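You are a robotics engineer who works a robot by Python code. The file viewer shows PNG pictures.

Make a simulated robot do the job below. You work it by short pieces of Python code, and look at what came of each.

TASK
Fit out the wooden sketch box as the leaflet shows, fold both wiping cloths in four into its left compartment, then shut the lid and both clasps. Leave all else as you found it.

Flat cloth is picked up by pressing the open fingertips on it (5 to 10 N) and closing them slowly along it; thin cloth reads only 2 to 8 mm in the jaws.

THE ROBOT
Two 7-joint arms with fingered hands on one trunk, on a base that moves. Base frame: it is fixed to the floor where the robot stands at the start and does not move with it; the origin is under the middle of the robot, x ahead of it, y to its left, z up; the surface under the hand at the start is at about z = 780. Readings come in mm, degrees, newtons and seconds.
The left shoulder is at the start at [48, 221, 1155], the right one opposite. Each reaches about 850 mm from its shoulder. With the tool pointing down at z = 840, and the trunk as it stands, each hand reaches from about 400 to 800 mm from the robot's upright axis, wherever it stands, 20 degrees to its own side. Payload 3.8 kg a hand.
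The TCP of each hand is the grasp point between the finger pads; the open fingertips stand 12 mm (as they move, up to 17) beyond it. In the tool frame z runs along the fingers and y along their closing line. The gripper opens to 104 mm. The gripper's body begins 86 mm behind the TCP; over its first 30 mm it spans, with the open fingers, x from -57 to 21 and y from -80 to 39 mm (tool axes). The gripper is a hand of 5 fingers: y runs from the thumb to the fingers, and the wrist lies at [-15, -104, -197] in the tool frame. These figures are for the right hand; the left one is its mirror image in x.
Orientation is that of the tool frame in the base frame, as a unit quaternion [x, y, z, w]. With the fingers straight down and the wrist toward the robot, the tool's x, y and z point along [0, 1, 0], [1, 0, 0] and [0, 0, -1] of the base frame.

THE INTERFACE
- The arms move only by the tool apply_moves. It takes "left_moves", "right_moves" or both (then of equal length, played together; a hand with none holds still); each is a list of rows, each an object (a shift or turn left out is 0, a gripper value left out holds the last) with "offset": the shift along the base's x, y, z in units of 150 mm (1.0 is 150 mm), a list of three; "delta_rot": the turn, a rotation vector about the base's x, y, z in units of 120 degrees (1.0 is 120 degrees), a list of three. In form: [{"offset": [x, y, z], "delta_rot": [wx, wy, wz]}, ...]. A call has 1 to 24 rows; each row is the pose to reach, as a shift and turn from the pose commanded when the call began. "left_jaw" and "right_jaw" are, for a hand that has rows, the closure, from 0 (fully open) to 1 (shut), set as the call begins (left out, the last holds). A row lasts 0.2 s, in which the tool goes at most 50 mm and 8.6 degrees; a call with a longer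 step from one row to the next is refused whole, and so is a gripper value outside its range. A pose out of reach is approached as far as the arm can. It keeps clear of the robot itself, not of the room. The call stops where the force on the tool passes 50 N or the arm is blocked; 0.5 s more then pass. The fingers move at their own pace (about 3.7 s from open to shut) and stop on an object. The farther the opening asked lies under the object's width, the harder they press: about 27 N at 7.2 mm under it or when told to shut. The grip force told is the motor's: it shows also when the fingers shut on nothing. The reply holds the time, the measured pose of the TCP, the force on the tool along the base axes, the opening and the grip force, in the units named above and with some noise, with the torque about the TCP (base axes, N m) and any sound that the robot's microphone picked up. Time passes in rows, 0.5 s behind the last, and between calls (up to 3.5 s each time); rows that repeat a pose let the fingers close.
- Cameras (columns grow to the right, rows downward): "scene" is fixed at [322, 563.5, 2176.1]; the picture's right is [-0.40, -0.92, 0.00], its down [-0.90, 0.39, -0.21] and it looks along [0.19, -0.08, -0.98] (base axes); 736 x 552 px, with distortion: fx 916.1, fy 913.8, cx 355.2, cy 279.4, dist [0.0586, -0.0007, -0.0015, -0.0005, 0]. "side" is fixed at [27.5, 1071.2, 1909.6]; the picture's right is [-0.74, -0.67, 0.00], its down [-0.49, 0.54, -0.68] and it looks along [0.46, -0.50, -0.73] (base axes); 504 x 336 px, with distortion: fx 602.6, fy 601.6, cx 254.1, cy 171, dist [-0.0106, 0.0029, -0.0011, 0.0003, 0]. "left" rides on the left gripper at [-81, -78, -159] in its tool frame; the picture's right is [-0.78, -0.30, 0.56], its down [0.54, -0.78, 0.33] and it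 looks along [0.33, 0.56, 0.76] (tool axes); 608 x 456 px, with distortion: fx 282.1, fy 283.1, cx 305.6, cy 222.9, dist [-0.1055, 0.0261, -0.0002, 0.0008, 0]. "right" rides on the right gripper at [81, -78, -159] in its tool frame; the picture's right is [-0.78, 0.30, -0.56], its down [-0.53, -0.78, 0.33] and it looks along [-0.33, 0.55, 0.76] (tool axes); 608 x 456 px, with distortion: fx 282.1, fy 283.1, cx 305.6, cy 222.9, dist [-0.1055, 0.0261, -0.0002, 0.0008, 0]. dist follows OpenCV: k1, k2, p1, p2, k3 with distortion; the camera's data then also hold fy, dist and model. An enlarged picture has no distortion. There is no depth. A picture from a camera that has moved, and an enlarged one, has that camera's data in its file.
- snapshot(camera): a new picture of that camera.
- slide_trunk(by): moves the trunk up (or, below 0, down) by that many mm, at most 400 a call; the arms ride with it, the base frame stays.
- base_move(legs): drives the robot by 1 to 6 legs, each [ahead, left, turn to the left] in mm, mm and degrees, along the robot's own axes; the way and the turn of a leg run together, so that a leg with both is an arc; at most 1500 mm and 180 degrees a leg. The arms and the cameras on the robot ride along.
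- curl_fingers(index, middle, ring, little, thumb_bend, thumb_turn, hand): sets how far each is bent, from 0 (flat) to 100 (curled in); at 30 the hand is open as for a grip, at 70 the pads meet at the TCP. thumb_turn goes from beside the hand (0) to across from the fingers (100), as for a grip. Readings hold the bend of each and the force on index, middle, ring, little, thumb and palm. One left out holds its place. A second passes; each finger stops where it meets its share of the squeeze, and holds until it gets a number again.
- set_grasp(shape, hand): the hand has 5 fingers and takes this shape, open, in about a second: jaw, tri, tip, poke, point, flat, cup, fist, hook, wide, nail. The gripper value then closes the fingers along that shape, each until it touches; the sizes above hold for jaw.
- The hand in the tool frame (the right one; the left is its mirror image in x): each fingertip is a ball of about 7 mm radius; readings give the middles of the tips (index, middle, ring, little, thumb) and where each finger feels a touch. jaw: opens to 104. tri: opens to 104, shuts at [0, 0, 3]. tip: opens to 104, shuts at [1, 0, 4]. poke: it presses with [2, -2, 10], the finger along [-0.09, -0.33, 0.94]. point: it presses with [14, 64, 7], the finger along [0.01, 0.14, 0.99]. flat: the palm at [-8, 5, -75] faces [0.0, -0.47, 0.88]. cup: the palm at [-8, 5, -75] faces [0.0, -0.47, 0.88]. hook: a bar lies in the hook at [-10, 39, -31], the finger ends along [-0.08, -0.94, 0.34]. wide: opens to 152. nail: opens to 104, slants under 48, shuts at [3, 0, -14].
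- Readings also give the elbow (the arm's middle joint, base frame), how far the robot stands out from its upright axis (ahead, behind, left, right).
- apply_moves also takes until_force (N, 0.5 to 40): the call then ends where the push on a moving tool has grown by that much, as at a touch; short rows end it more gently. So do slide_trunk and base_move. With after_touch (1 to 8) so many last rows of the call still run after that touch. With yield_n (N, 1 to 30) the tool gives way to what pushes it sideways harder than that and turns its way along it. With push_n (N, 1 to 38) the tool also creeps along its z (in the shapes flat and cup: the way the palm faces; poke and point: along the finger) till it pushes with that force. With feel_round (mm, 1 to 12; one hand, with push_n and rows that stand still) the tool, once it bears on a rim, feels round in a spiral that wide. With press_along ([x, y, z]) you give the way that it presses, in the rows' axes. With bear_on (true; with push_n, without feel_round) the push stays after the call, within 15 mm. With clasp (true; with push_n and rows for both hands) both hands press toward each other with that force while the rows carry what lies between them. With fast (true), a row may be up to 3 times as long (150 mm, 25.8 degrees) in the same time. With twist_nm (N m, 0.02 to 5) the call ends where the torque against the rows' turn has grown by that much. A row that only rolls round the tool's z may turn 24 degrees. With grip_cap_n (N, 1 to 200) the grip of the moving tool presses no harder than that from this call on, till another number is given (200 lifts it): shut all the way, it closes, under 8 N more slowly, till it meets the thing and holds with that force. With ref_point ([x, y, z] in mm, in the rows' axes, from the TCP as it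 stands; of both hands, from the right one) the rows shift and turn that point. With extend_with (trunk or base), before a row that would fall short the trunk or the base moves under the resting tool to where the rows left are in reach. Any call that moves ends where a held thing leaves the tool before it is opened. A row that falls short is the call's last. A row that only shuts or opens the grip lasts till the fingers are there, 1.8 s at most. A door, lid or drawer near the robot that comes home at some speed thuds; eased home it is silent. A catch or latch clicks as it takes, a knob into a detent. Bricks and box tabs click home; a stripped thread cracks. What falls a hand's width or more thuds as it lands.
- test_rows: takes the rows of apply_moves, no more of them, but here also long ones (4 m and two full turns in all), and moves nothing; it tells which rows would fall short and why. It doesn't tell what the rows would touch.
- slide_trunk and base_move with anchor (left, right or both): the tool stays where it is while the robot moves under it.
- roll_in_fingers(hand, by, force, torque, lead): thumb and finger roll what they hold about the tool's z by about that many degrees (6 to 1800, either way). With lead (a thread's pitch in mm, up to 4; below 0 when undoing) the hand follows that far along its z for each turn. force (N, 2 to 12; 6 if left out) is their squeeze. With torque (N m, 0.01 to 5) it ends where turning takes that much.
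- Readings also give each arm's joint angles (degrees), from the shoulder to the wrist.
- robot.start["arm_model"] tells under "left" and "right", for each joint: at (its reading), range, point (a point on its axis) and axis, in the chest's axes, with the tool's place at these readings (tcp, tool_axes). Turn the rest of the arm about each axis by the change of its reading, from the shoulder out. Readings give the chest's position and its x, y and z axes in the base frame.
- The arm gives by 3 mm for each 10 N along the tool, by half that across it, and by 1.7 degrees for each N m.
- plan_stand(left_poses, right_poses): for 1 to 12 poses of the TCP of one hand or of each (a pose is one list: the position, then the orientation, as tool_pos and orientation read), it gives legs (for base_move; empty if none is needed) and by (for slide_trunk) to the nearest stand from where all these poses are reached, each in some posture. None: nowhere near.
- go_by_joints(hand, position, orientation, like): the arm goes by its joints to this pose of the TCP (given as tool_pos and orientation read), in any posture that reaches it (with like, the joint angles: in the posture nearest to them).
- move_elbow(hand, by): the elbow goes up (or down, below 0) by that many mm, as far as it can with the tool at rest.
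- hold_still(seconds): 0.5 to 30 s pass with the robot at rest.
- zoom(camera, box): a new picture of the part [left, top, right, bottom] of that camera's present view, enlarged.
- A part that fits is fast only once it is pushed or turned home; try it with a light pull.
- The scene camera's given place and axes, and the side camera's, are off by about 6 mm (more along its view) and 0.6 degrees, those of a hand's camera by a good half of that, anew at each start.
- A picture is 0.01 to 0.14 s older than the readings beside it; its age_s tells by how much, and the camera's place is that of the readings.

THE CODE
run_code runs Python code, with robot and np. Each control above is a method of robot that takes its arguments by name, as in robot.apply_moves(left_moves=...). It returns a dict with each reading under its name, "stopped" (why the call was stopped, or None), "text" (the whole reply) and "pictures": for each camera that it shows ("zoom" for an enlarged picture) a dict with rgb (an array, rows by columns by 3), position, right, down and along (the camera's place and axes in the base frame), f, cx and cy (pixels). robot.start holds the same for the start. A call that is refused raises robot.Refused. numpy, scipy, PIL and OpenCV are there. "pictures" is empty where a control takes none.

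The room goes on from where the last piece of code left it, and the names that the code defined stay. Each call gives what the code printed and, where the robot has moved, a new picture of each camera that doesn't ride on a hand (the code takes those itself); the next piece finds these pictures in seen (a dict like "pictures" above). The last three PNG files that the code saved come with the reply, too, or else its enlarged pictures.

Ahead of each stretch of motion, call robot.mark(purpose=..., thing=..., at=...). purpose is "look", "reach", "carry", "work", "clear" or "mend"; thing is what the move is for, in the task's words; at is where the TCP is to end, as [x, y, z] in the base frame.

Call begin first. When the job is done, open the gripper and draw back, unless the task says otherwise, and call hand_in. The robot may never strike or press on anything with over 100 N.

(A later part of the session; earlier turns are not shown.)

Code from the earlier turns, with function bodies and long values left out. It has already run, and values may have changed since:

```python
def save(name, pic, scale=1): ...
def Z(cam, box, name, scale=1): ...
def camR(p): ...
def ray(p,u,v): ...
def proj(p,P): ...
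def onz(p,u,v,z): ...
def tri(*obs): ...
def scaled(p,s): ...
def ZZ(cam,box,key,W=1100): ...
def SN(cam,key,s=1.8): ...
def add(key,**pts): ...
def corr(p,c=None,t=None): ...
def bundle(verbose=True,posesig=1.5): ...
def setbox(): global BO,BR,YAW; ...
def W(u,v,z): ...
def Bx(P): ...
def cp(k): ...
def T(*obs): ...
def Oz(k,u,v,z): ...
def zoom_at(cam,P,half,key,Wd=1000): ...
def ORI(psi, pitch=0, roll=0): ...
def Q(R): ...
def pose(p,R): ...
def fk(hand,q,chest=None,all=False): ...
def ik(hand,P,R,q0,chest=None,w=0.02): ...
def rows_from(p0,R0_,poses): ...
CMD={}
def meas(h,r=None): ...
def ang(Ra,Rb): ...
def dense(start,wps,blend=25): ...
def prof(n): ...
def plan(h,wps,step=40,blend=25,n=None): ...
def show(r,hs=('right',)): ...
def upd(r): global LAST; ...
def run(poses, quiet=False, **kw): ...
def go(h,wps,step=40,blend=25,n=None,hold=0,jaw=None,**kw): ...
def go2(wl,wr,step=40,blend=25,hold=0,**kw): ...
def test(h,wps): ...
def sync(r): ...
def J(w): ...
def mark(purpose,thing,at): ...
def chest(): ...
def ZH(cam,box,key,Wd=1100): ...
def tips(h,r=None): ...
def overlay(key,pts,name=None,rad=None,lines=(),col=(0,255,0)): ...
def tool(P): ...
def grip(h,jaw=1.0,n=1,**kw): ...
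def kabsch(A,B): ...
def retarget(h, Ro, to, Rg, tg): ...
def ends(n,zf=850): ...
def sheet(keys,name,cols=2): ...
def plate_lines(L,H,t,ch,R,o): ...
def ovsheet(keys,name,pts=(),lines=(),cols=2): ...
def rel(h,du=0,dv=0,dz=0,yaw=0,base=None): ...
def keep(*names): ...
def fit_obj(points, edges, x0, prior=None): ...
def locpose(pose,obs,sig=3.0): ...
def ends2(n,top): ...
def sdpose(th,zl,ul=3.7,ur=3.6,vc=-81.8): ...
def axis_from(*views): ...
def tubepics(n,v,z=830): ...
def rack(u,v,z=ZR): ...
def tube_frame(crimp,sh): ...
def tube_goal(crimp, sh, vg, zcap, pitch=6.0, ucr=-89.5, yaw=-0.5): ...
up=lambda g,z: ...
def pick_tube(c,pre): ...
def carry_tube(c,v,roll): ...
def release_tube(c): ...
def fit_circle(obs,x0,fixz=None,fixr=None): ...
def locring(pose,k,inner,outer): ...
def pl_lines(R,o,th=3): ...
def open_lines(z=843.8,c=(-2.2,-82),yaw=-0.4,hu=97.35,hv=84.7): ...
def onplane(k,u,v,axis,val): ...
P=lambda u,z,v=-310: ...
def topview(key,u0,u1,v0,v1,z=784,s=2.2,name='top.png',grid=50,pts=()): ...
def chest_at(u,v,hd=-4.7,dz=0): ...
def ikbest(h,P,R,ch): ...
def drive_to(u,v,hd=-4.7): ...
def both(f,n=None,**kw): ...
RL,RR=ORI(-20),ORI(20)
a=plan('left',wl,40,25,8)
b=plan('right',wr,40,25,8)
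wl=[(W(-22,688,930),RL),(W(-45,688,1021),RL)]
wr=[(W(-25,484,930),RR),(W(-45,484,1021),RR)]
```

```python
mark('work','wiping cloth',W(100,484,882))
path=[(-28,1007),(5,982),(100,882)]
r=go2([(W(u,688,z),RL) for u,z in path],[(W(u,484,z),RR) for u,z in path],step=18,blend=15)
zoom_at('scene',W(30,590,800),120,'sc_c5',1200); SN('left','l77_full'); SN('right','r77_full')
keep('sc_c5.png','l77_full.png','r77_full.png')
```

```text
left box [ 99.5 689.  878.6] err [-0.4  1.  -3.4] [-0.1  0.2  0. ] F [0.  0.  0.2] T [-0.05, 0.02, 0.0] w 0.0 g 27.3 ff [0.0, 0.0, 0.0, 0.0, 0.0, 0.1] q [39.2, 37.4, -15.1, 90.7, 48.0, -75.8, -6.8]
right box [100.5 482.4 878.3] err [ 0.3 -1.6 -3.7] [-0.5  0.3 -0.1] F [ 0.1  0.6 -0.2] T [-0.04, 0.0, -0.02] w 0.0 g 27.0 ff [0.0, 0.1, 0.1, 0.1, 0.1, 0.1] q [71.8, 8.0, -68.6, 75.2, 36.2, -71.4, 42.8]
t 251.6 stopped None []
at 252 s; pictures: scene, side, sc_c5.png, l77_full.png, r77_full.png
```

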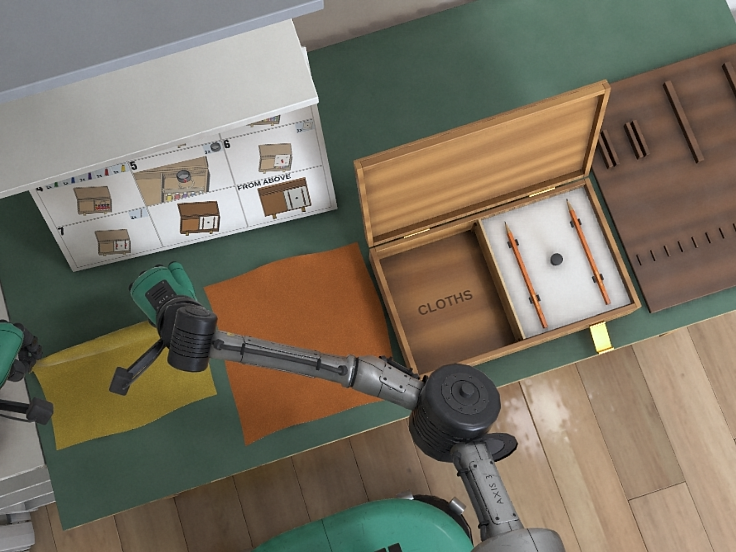

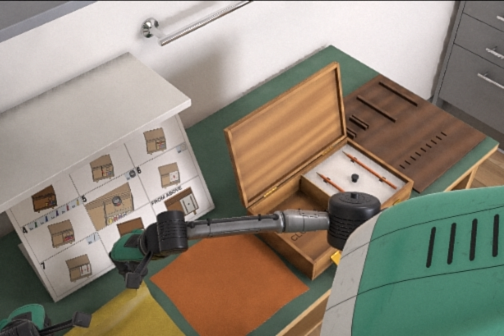

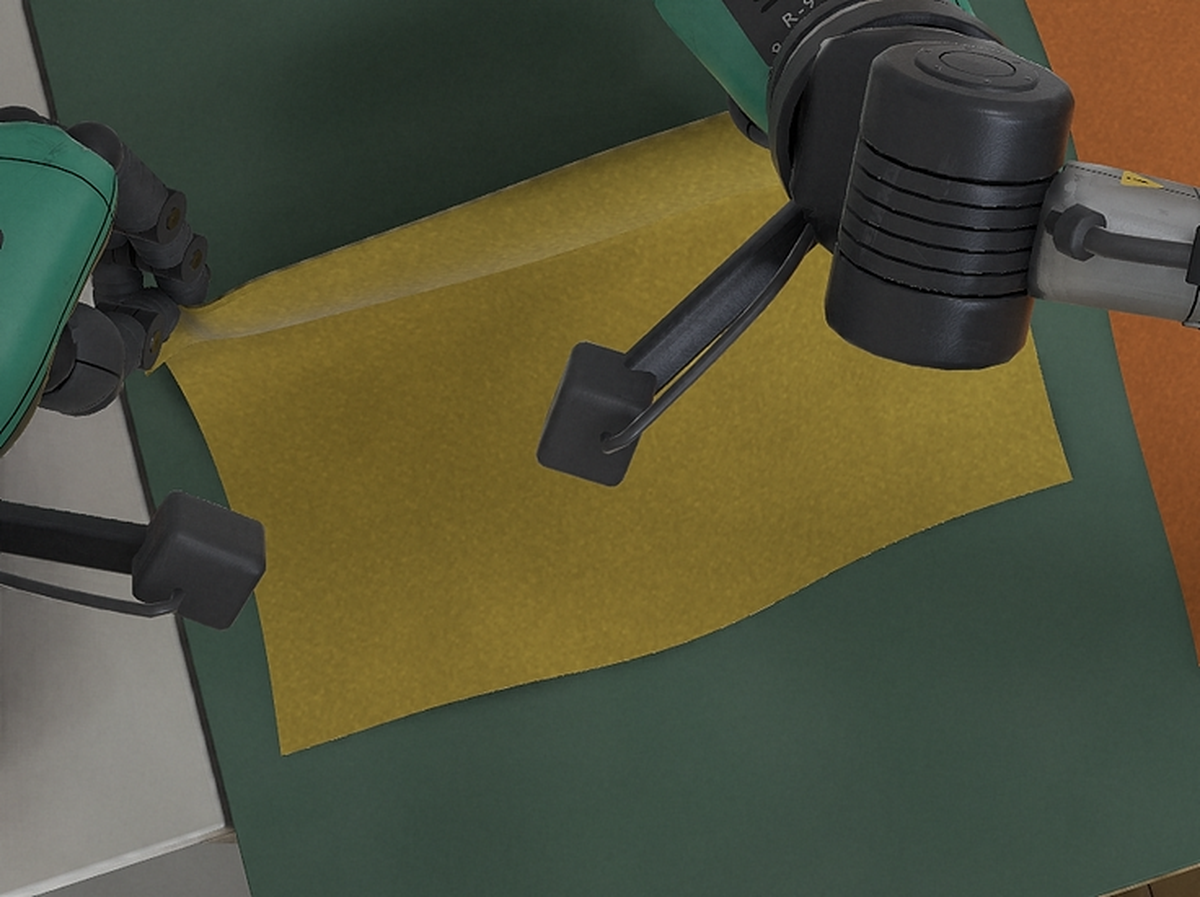

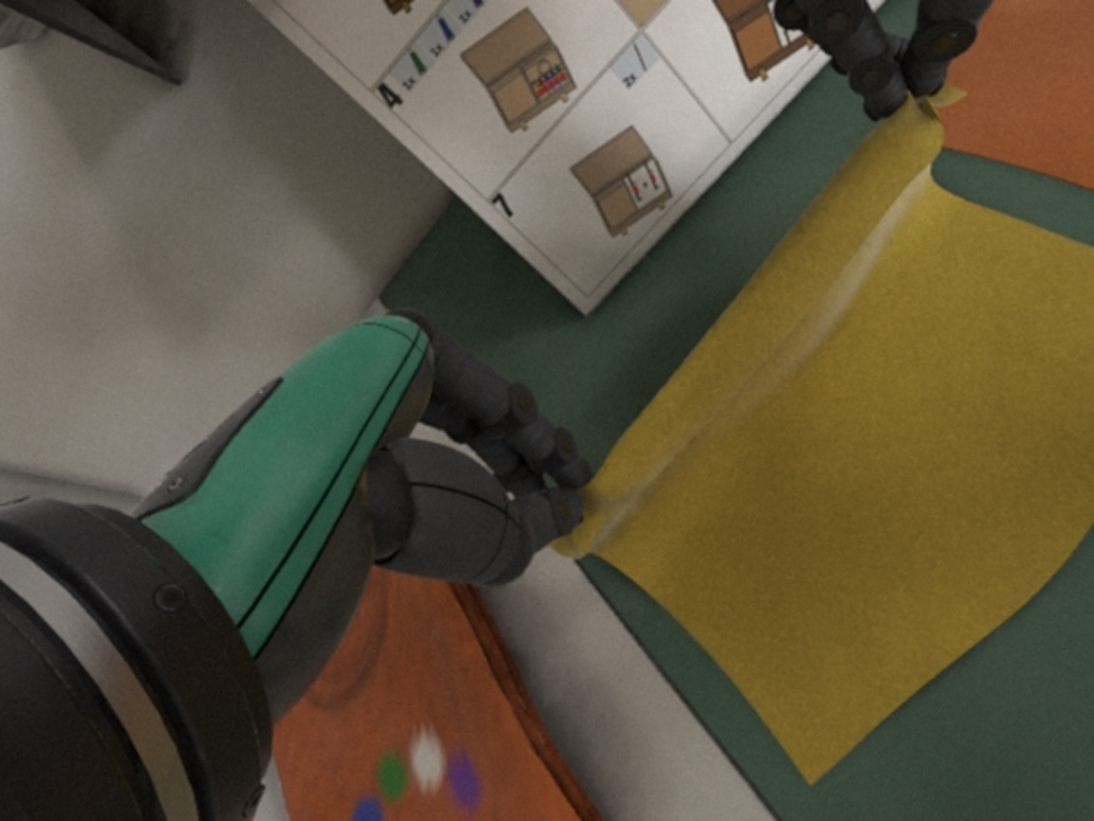

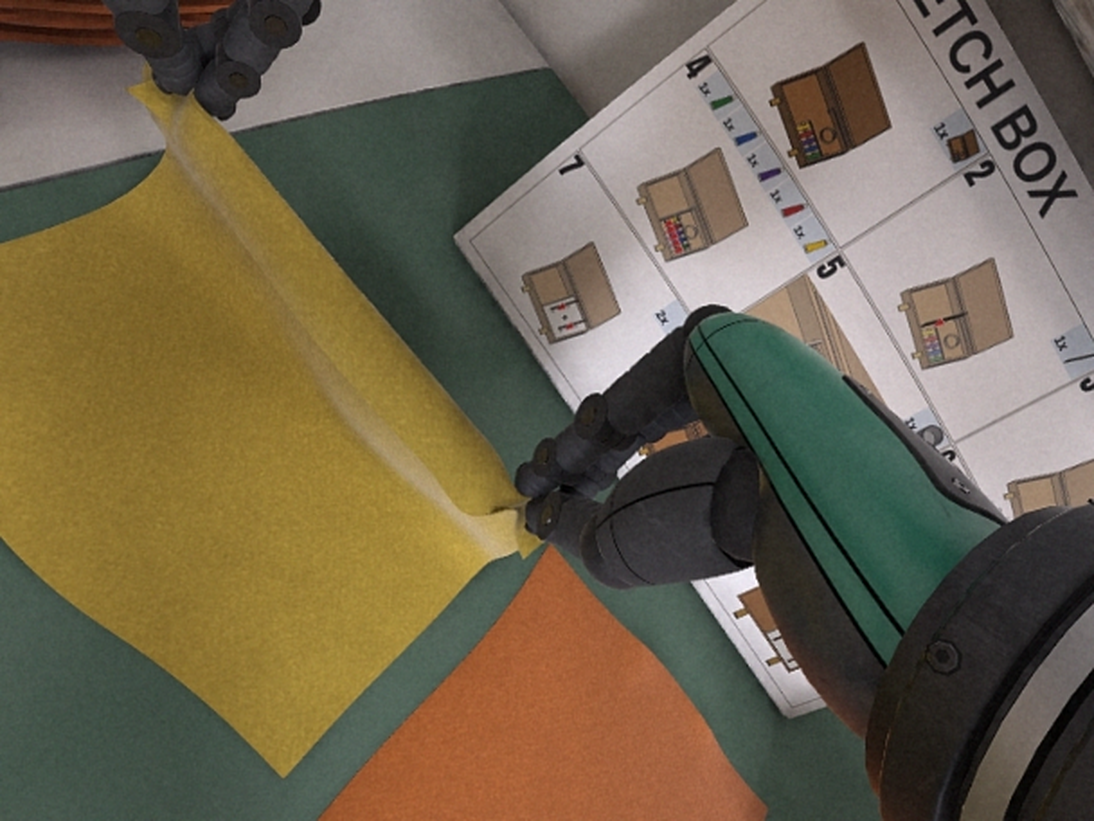

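```python
cl_=Oz('sc_c5',282,755,783.5); cr_=Oz('sc_c5',1073,480,783.5); print(cl_,cr_,Oz('sc_c5',680,645,783.5))
uL,uR=cl_[0]+23,cr_[0]+23; vm=(cl_[1]+cr_[1])/2; vL,vR=vm+103,vm-102; print(uL,uR,vL,vR)
mark('work','wiping cloth',W(uR,vR,800))
def pth(u0,v0,v1,R): return [(W(u0+75,v0*.6+v1*.4,872),R),(W(u0+25,v1,842),R),(W(u0-1,v1,818),R)]
r=go2(pth(uL,688,vL,RL),pth(uR,484,vR,RR),step=18,blend=20)
zoom_at('scene',W(30,590,800),120,'sc_c6',1200); SN('left','l78_full'); SN('right','r78_full')
keep('sc_c6.png','l78_full.png','r78_full.png')
```

```text
[-23.6 708.9 783.5] [-21.8 460.3 783.5] [-30.8 586.9 783.5]
-0.6087774294800106 1.2326027781218798 687.621131278165 482.62113127816497
left box [ -2.6 688.4 815. ] err [-0.9  0.9 -3. ] [-0.1  0.1 -0. ] F [ 0.4 -0.9  0. ] T [-0.07, 0.06, -0.02] w 0.0 g 26.8 ff [0.0, 0.0, 0.1, 0.0, 0.1, 0.0] q [10.7, 43.5, -4.4, 111.0, 47.5, -68.3, -2.8]
right box [  0.6 481.7 814.3] err [ 0.3 -1.  -3.7] [-0.4  0.3 -0.2] F [ 0.2  1.3 -0.3] T [0.0, -0.01, -0.01] w 0.0 g 27.6 ff [0.0, 0.0, 0.1, 0.0, 0.0, 0.1] q [61.3, 15.5, -75.1, 95.7, 25.3, -75.3, 56.6]
t 253.8 stopped None []
at 254 s; pictures: scene, side, sc_c6.png, l78_full.png, r78_full.png
```

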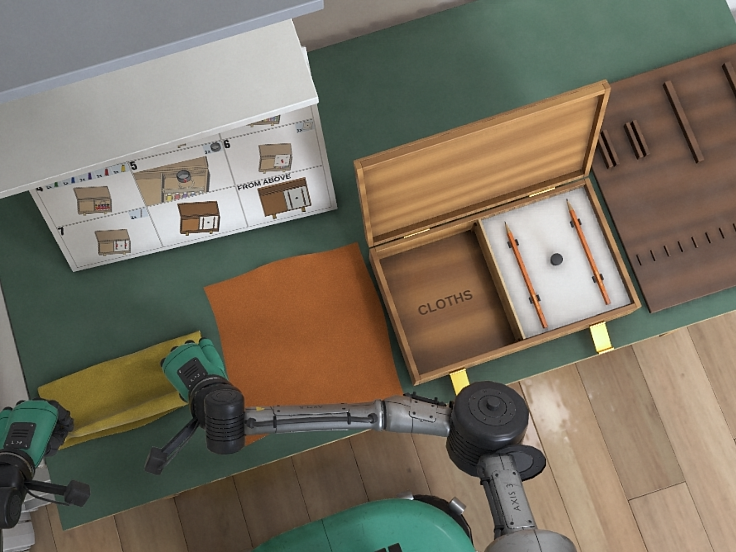

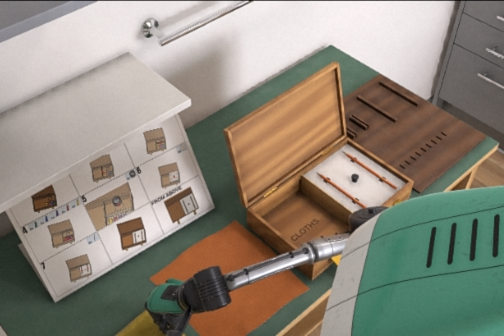

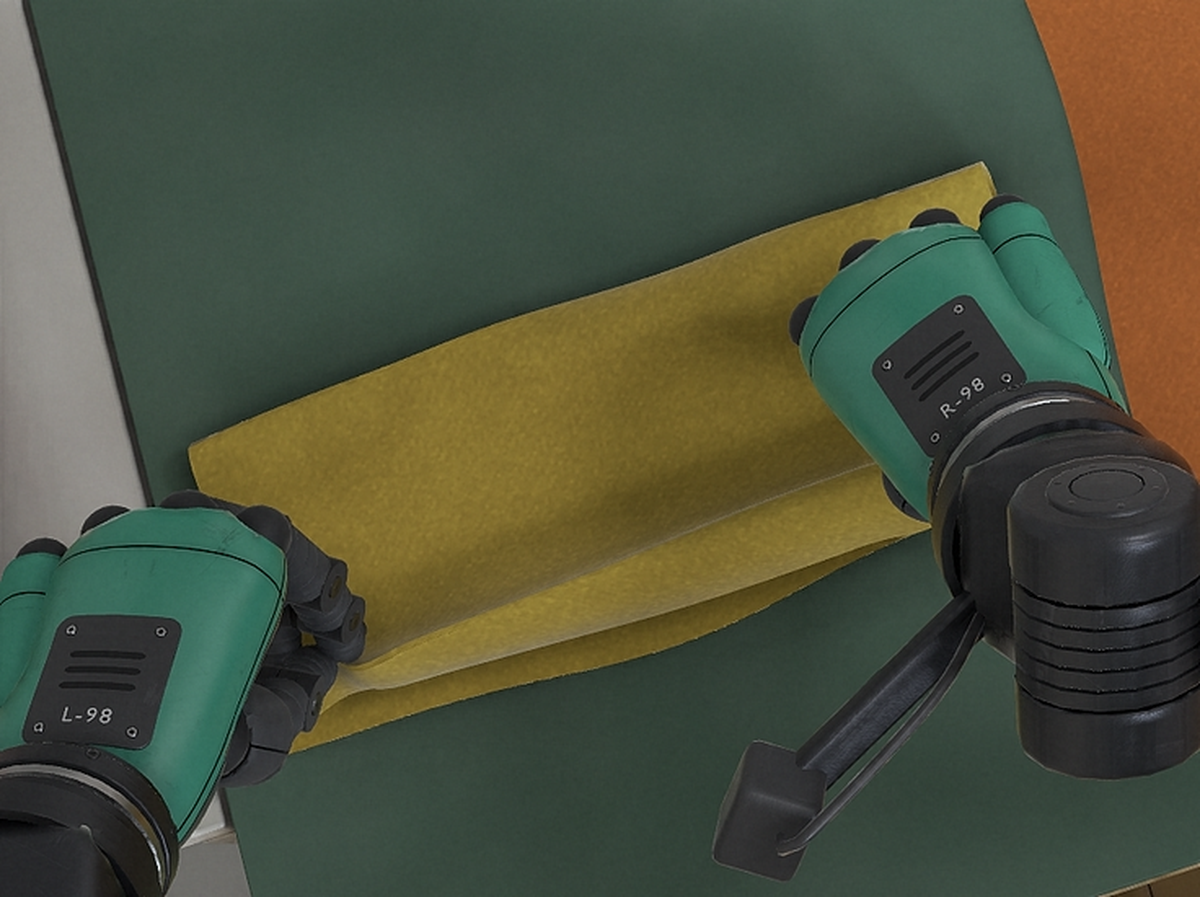

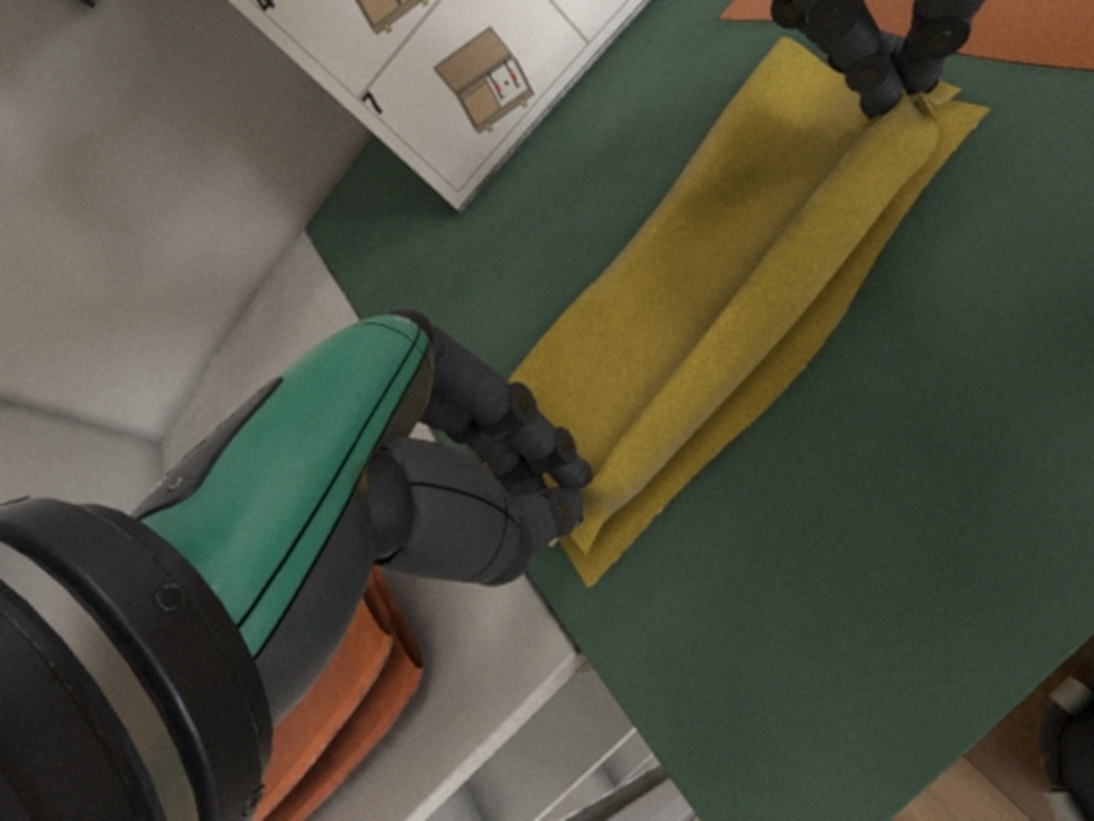

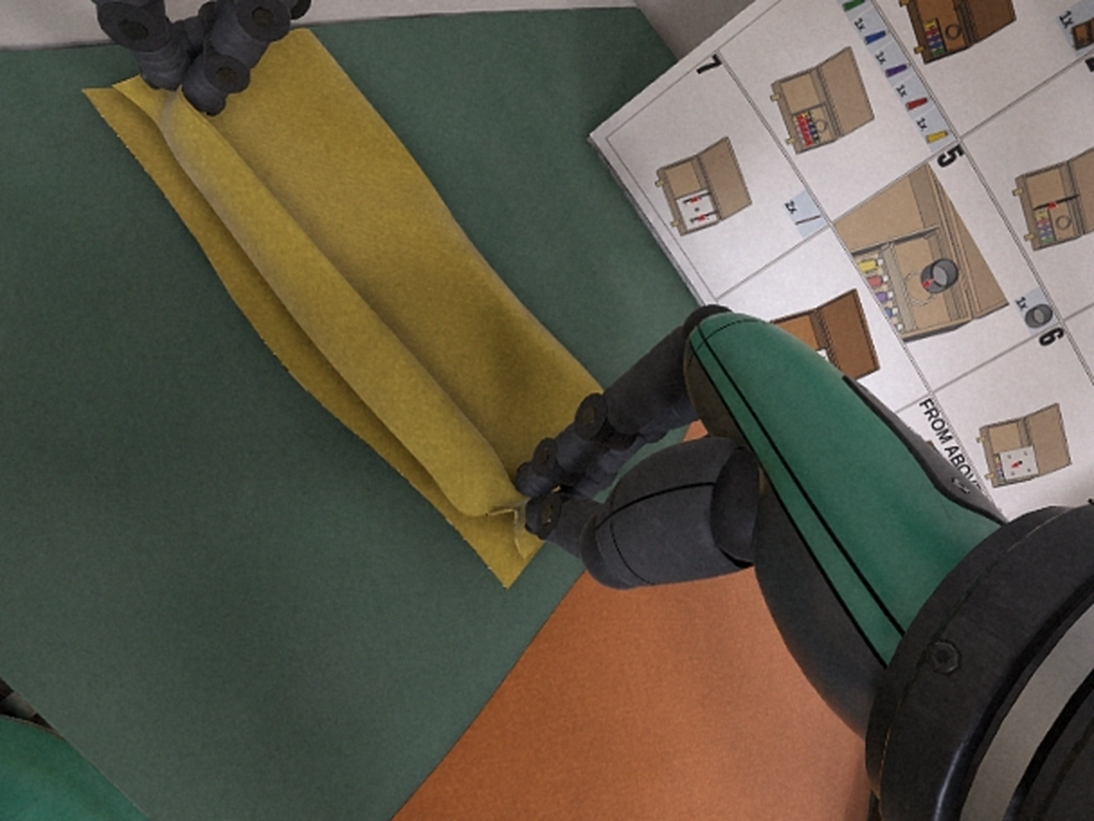

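```python
print('crease',Oz('sc_c6',190,446,790),Oz('sc_c6',983,162,790),Oz('sc_c6',500,322,790))
GL=(W(uL-1,vL-1,802),RL); GR=(W(uR-1,vR+1,802),RR); G={'left':GL,'right':GR}
r=both(lambda h:[up(G[h],9),up(G[h],3),G[h]])
mark('clear','wiping cloth',W(-20,470,880))
r=both(lambda h:[G[h]]*1,left_jaw=J(36),right_jaw=J(36))
r=go2([up(GL,25),(W(0,695,860),ORI(-30))],[up(GR,25),(W(-5,455,870),ORI(30))],step=25)
zoom_at('scene',W(30,590,800),120,'sc_c7',1200); SN('left','l79_full'); SN('right','r79_full')
keep('sc_c7.png','l79_full.png','r79_full.png')
```

```text
crease [ 73.6 709.7 790. ] [ 79.1 457.3 790. ] [ 79.5 610.7 790. ]
left box [ -1.5 686.5 802.3] err [ 0.1 -0.2  0.3] [-0.1 -0.1 -0.2] F [-1.1 -2.   7.1] T [-0.02, 0.06, 0.01] w 0.0 g 26.9 ff [0.0, 0.0, 0.1, 0.0, 0.1, 0.1] q [10.3, 42.7, -5.3, 109.6, 46.6, -66.5, -3.5]
right box [  1.  482.3 801.4] err [ 0.6 -1.4 -0.6] [-0.3 -0.  -0.1] F [1.6 0.4 4.9] T [-0.02, 0.0, 0.02] w 0.0 g 27.1 ff [0.0, 0.1, 0.1, 0.0, 0.1, 0.0] q [60.2, 15.2, -75.7, 94.2, 24.1, -73.5, 56.7]
t 254.8 stopped None []
left box [ -0.6 687.5 801.8] err [ 1.1  0.7 -0.2] [-0.1  0.1 -0.2] F [0.  0.  0.1] T [0.0, 0.01, 0.01] w 37.1 g 0.0 ff [0.0, 0.0, 0.1, 0.0, 0.1, 0.0] q [10.5, 42.8, -5.5, 109.5, 46.6, -66.7, -3.5]
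right box [  1.7 482.7 800.8] err [ 1.4 -1.1 -1.2] [-0.4  0.3 -0.1] F [ 0.2  0.2 -0.1] T [-0.03, 0.02, -0.01] w 35.9 g 0.0 ff [0.1, 0.0, 0.1, 0.0, 0.0, 0.1] q [60.2, 15.2, -75.7, 94.1, 24.2, -73.7, 56.6]
t 256.7 stopped None []
left box [ -0.1 696.7 857.2] err [ 0.   1.7 -2.8] [0.1 0.1 0.1] F [ 0.1  0.3 -0.3] T [-0.07, 0.0, -0.01] w 37.1 g 0.2 ff [0.1, 0.1, 0.1, 0.1, 0.1, 0.0] q [15.8, 47.6, -3.0, 109.7, 59.4, -73.0, -13.0]
right box [ -4.5 454.1 866.2] err [ 0.5 -1.  -3.8] [-0.5 -0.1  0.2] F [ 0.2  0.2 -0.3] T [-0.03, 0.03, 0.0] w 35.9 g 0.2 ff [0.0, 0.0, 0.0, 0.0, 0.0, 0.1] q [64.0, 23.2, -70.4, 104.7, 35.6, -74.9, 44.2]
t 258.2 stopped None []
at 258 s; pictures: scene, side, sc_c7.png, l79_full.png, r79_full.png
```

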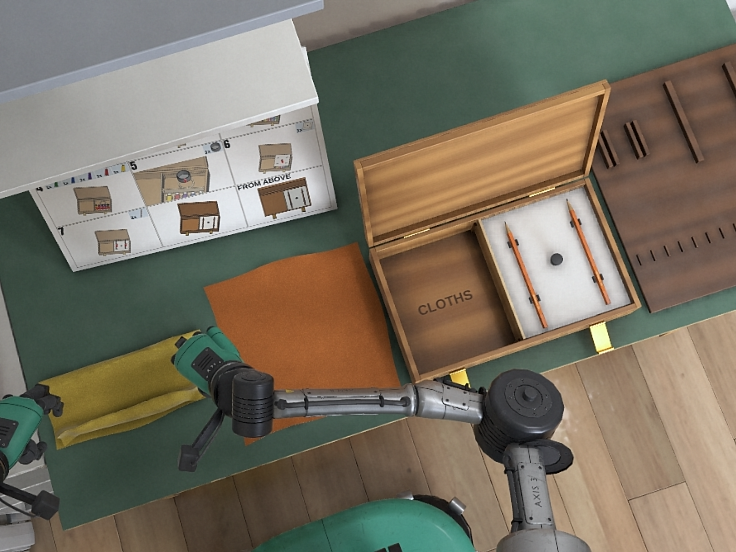

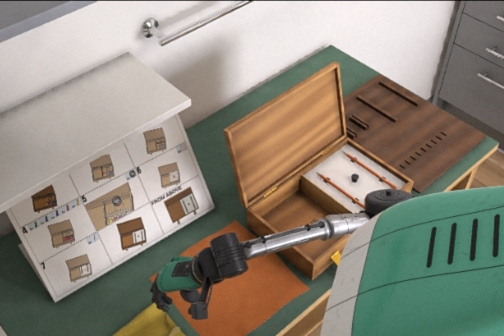

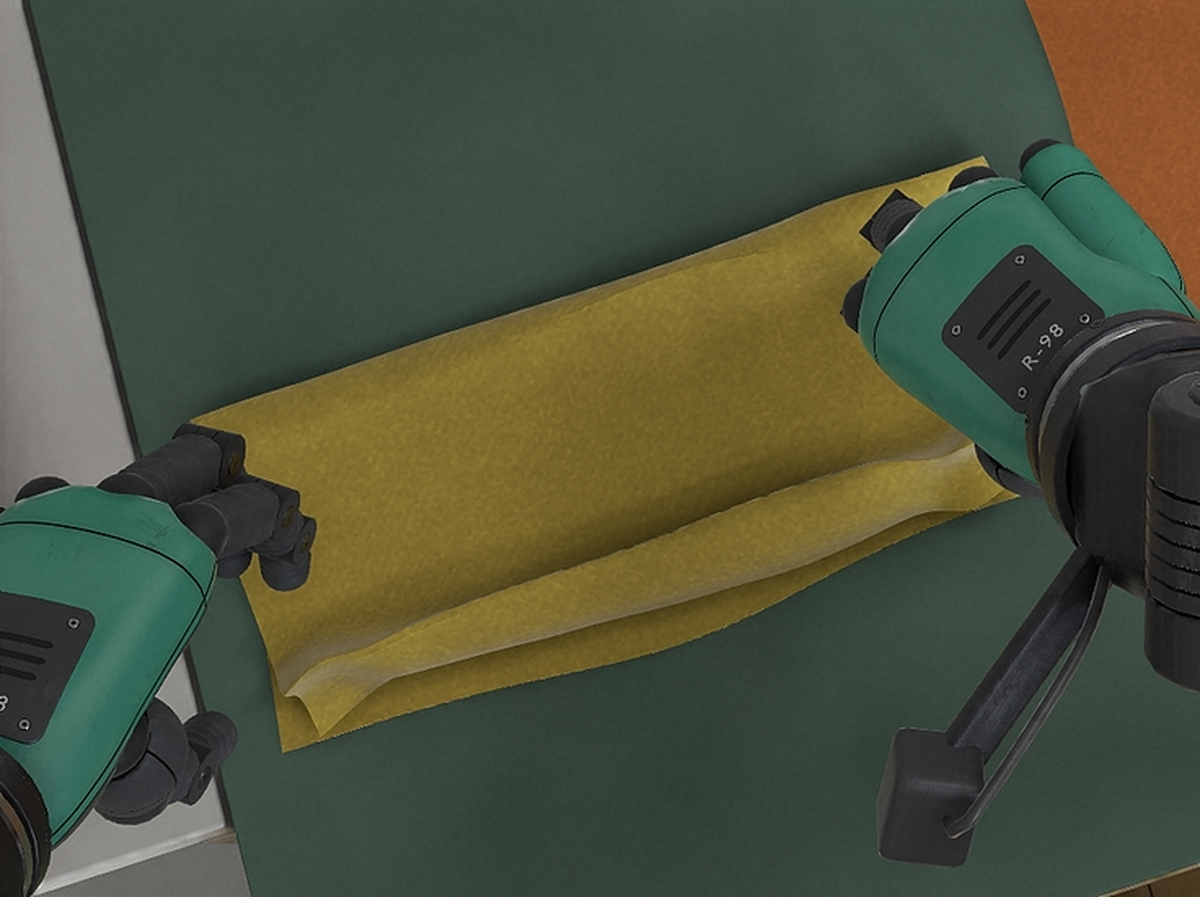

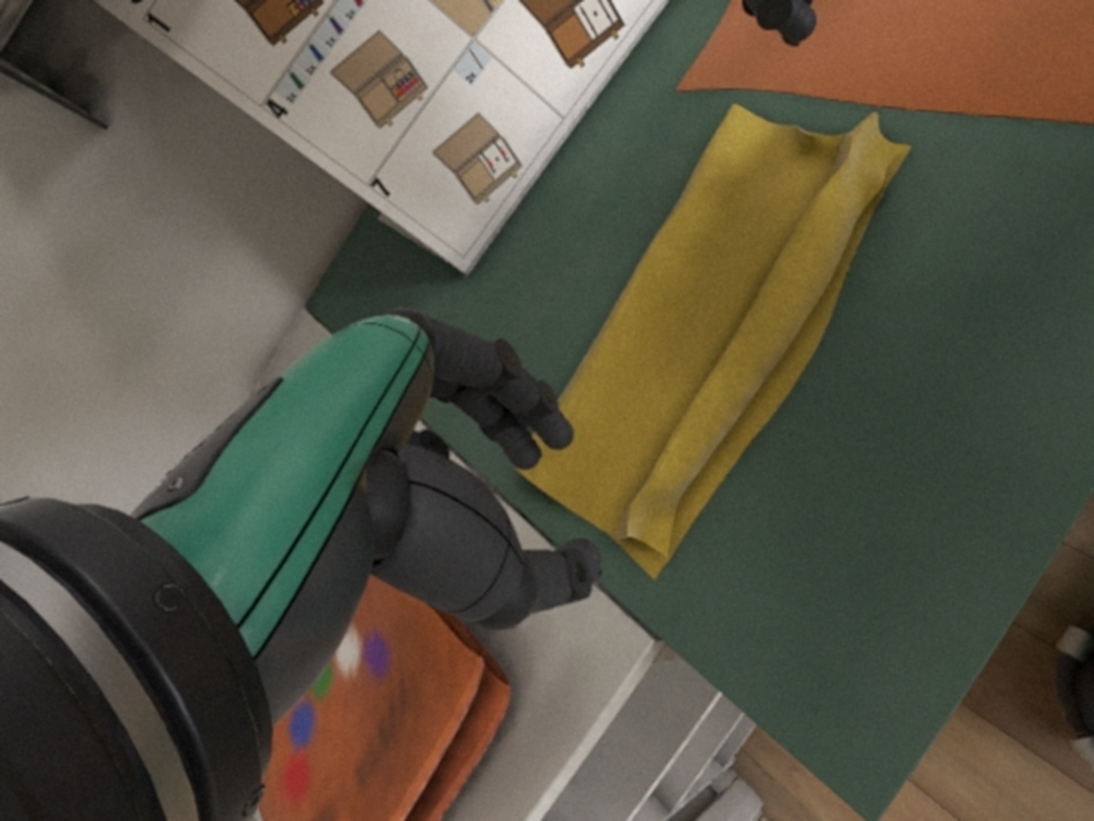

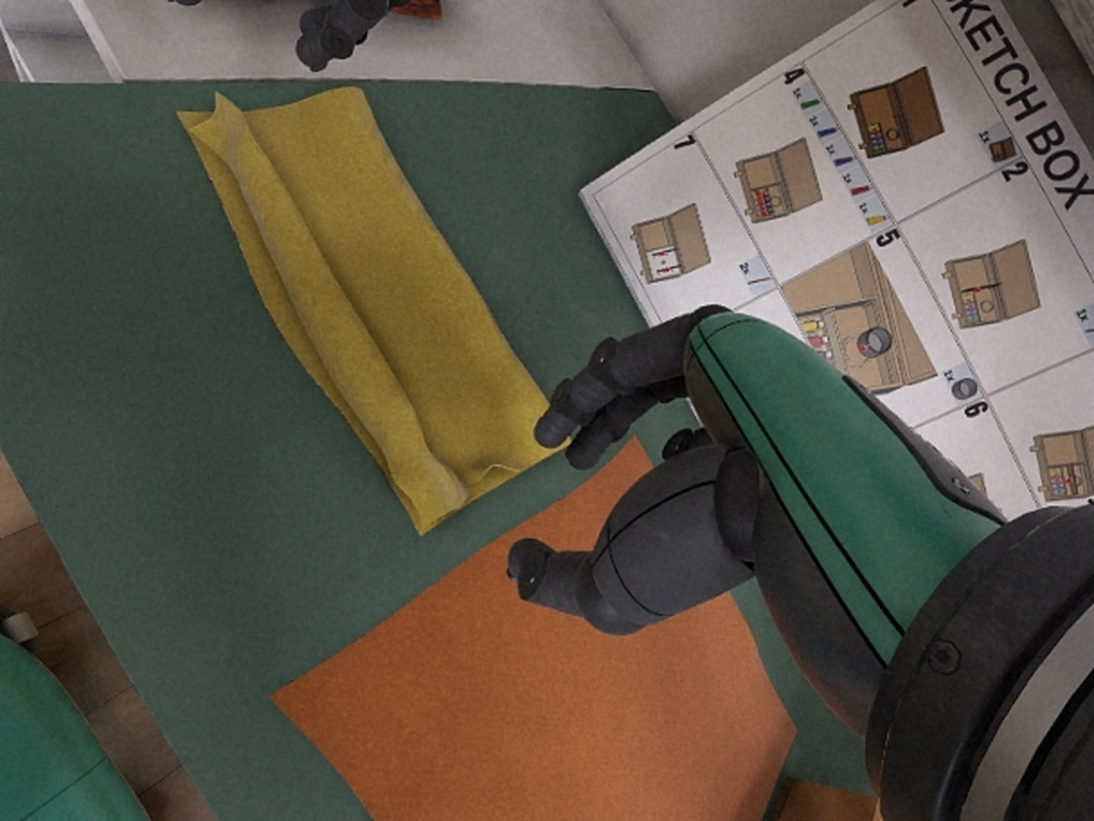

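```python
print('L top corner',T(('sc_c7',320,736),('r79_full',196,130)),Oz('sc_c7',320,736,786),'L apex',T(('sc_c7',286,694),('r79_full',217,93),('l79_full',627,537)))
print('R apex',T(('l79_full',876,113),('r79_full',466,497)),'R corner',Oz('r79_full',421,534,784),Oz('l79_full',910,146,784))
print('L bottom corner',Oz('sc_c7',282,752,784))
topview('sc_c7',-80,130,420,740,z=787,s=3.6,grid=25)
ZH('right',[180,200,330,320],'r79_z',900); ZH('left',[290,220,420,340],'l79_z',800)
keep('top.png','r79_z.png','l79_z.png')
```

```text
L top corner (array([-20.2, 696.4, 782.1]), [1.6, 1.6]) [-22.2 695.9 786. ] L apex (array([ -9.1, 698.9, 801.9]), [1.1, 1.1, 1.3])
R apex (array([ -3.6, 464.2, 802.4]), [2.3, 2.3]) R corner [-22.6 459.8 784. ] [-21.9 466.3 784. ]
L bottom corner [-22.8 708.5 784. ]
at 258 s; pictures: top.png, r79_z.png, l79_z.png
```

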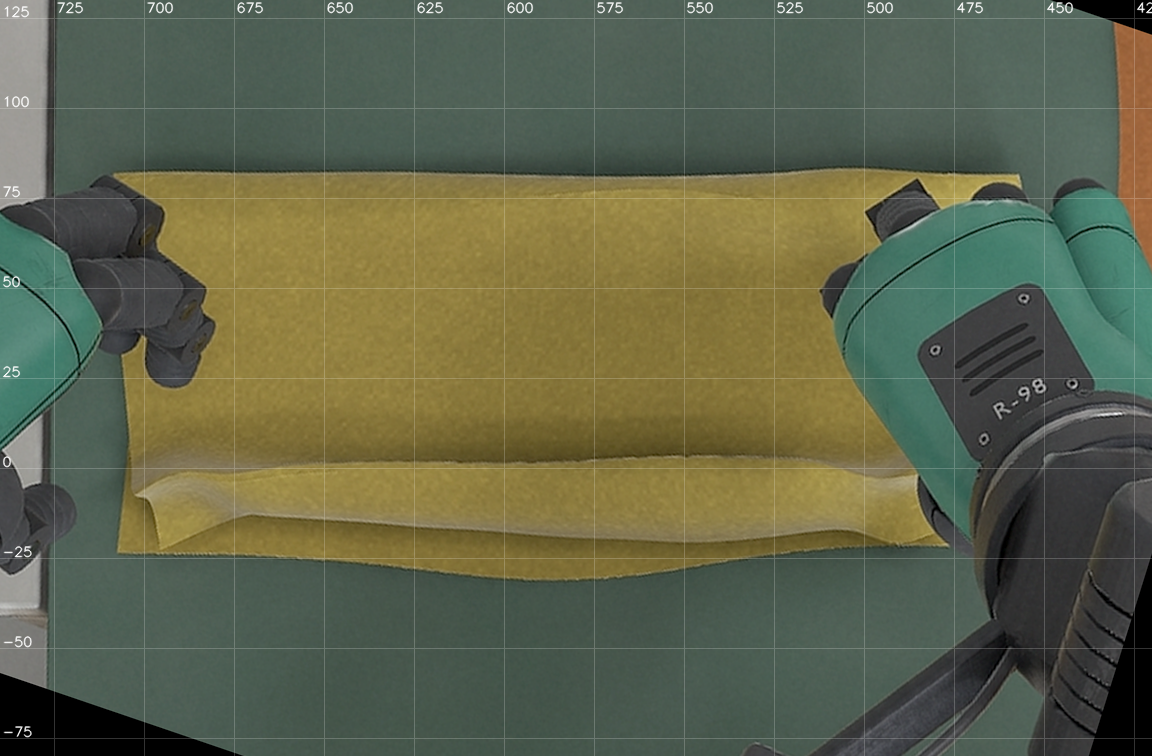

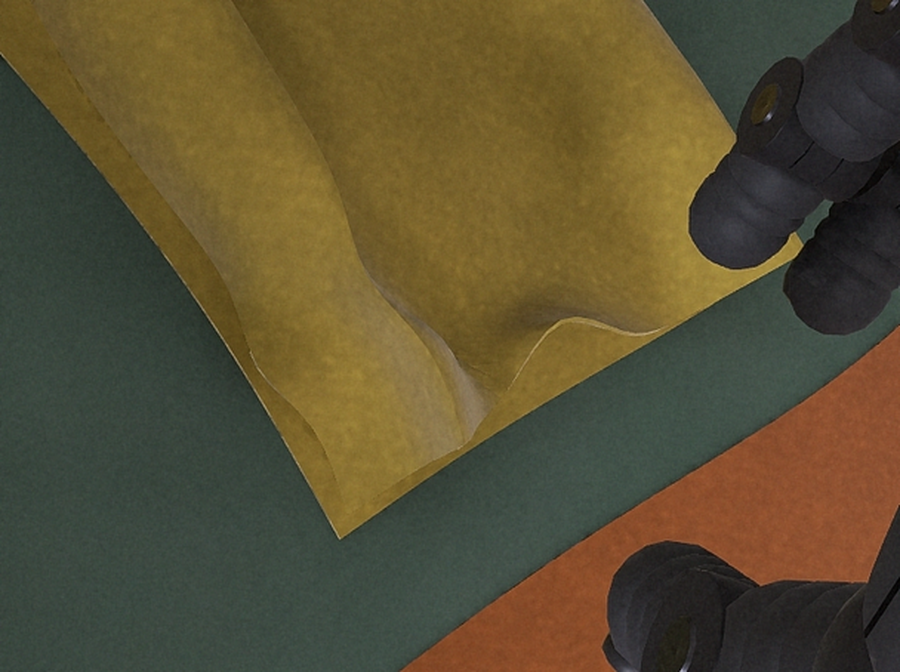

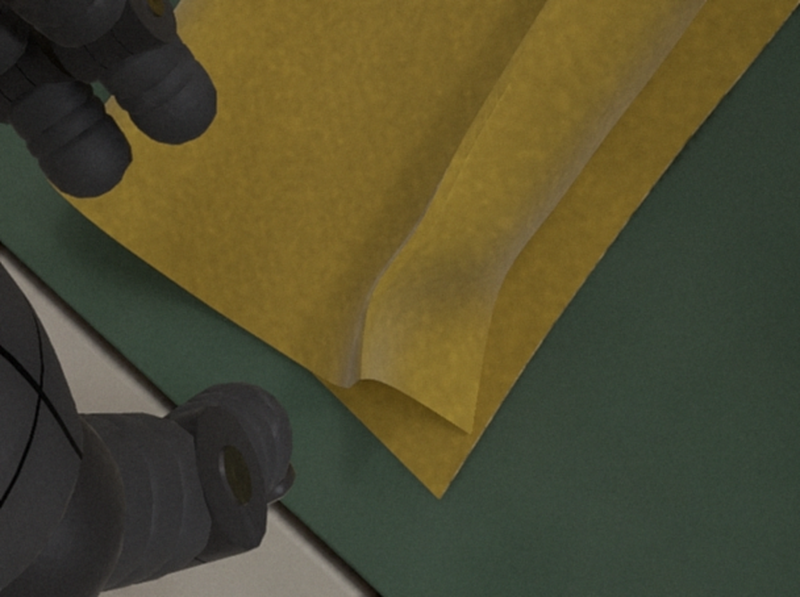

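```python
yR=BR.T@RR[:,1]; yL=BR.T@RL[:,1]
tR=np.array([-16,485,0]); tL=np.array([-13.5,685,0])
GR=(W(*(tR+27*yR+[0,0,799.5])),RR); GL=(W(*(tL+27*yL+[0,0,800.5])),RL); G={'left':GL,'right':GR}
mark('mend','wiping cloth',GR[0])
r=go2([up(GL,28),GL],[up(GR,28),GR],step=20,blend=12)
r=both(lambda h:[G[h]]*4,push_n=4.5)
Y={'left':RL[:,1],'right':RR[:,1]}
G={h:(CMD[h][0],G[h][1]) for h in G}
r=both(lambda h:[(G[h][0]+Y[h]*s,G[h][1]) for s in (2.8,5.6,8.4,11.2,14,16.5)],push_n=4.5,left_jaw=J(70),right_jaw=J(70))
zoom_at('scene',W(30,590,800),120,'sc_c8',1200); SN('left','l80_full'); SN('right','r80_full')
keep('sc_c8.png','l80_full.png','r80_full.png')
```

```text
left box [ 11.8 676.8 797.1] err [ 0.1  1.1 -3.4] [-0.   0.3 -0.3] F [0.1 0.2 0.4] T [-0.01, 0.03, 0.0] w 37.1 g 0.0 ff [0.0, 0.0, 0.1, 0.0, 0.0, 0.0] q [14.1, 41.6, -9.0, 106.9, 45.4, -66.4, -2.9]
right box [  9.6 493.1 795.4] err [ 0.1 -1.1 -4.1] [-0.5  0.4  0.4] F [0.1 0.2 0. ] T [-0.03, 0.03, -0.02] w 35.9 g 0.1 ff [0.0, 0.1, 0.0, 0.0, 0.0, 0.0] q [60.2, 12.6, -75.5, 90.1, 24.2, -72.2, 55.2]
t 260.0 stopped None []
left box [ 11.7 677.2 795. ] err [0. 0. 0.] [0. 0. 0.] F [-0.2  0.6  4.5] T [-0.03, 0.06, -0.03] w 37.1 g 0.1 ff [0.1, 0.0, 0.0, 0.0, 0.0, 0.0] q [14.0, 41.5, -9.1, 106.5, 45.3, -66.0, -3.1]
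right box [  9.7 493.3 793.3] err [0. 0. 0.] [0. 0. 0.] F [0.  0.3 5.2] T [0.0, 0.02, 0.0] w 36.7 g 0.1 ff [0.0, 0.1, 0.0, 0.0, 0.0, 0.1] q [59.8, 12.8, -75.6, 90.0, 23.3, -71.5, 55.6]
t 261.3 stopped None []
left box [ 27.5 670.8 793.6] err [0. 0. 0.] [0. 0. 0.] F [0.9 0.5 4.2] T [-0.17, -0.08, -0.01] w 28.1 g 3.2 ff [0.0, 0.1, 0.0, 0.1, 0.0, 0.0] q [17.4, 39.7, -11.3, 103.7, 43.8, -66.0, -2.8]
right box [ 26.2 499.  792.5] err [0. 0. 0.] [0. 0. 0.] F [1.6 0.6 5. ] T [0.05, -0.2, -0.02] w 42.1 g 2.4 ff [0.0, 0.1, 0.0, 0.0, 0.0, 0.1] q [60.6, 10.5, -75.0, 85.5, 23.9, -69.9, 54.3]
t 263.0 stopped None []
at 264 s; pictures: scene, side, sc_c8.png, l80_full.png, r80_full.png
```

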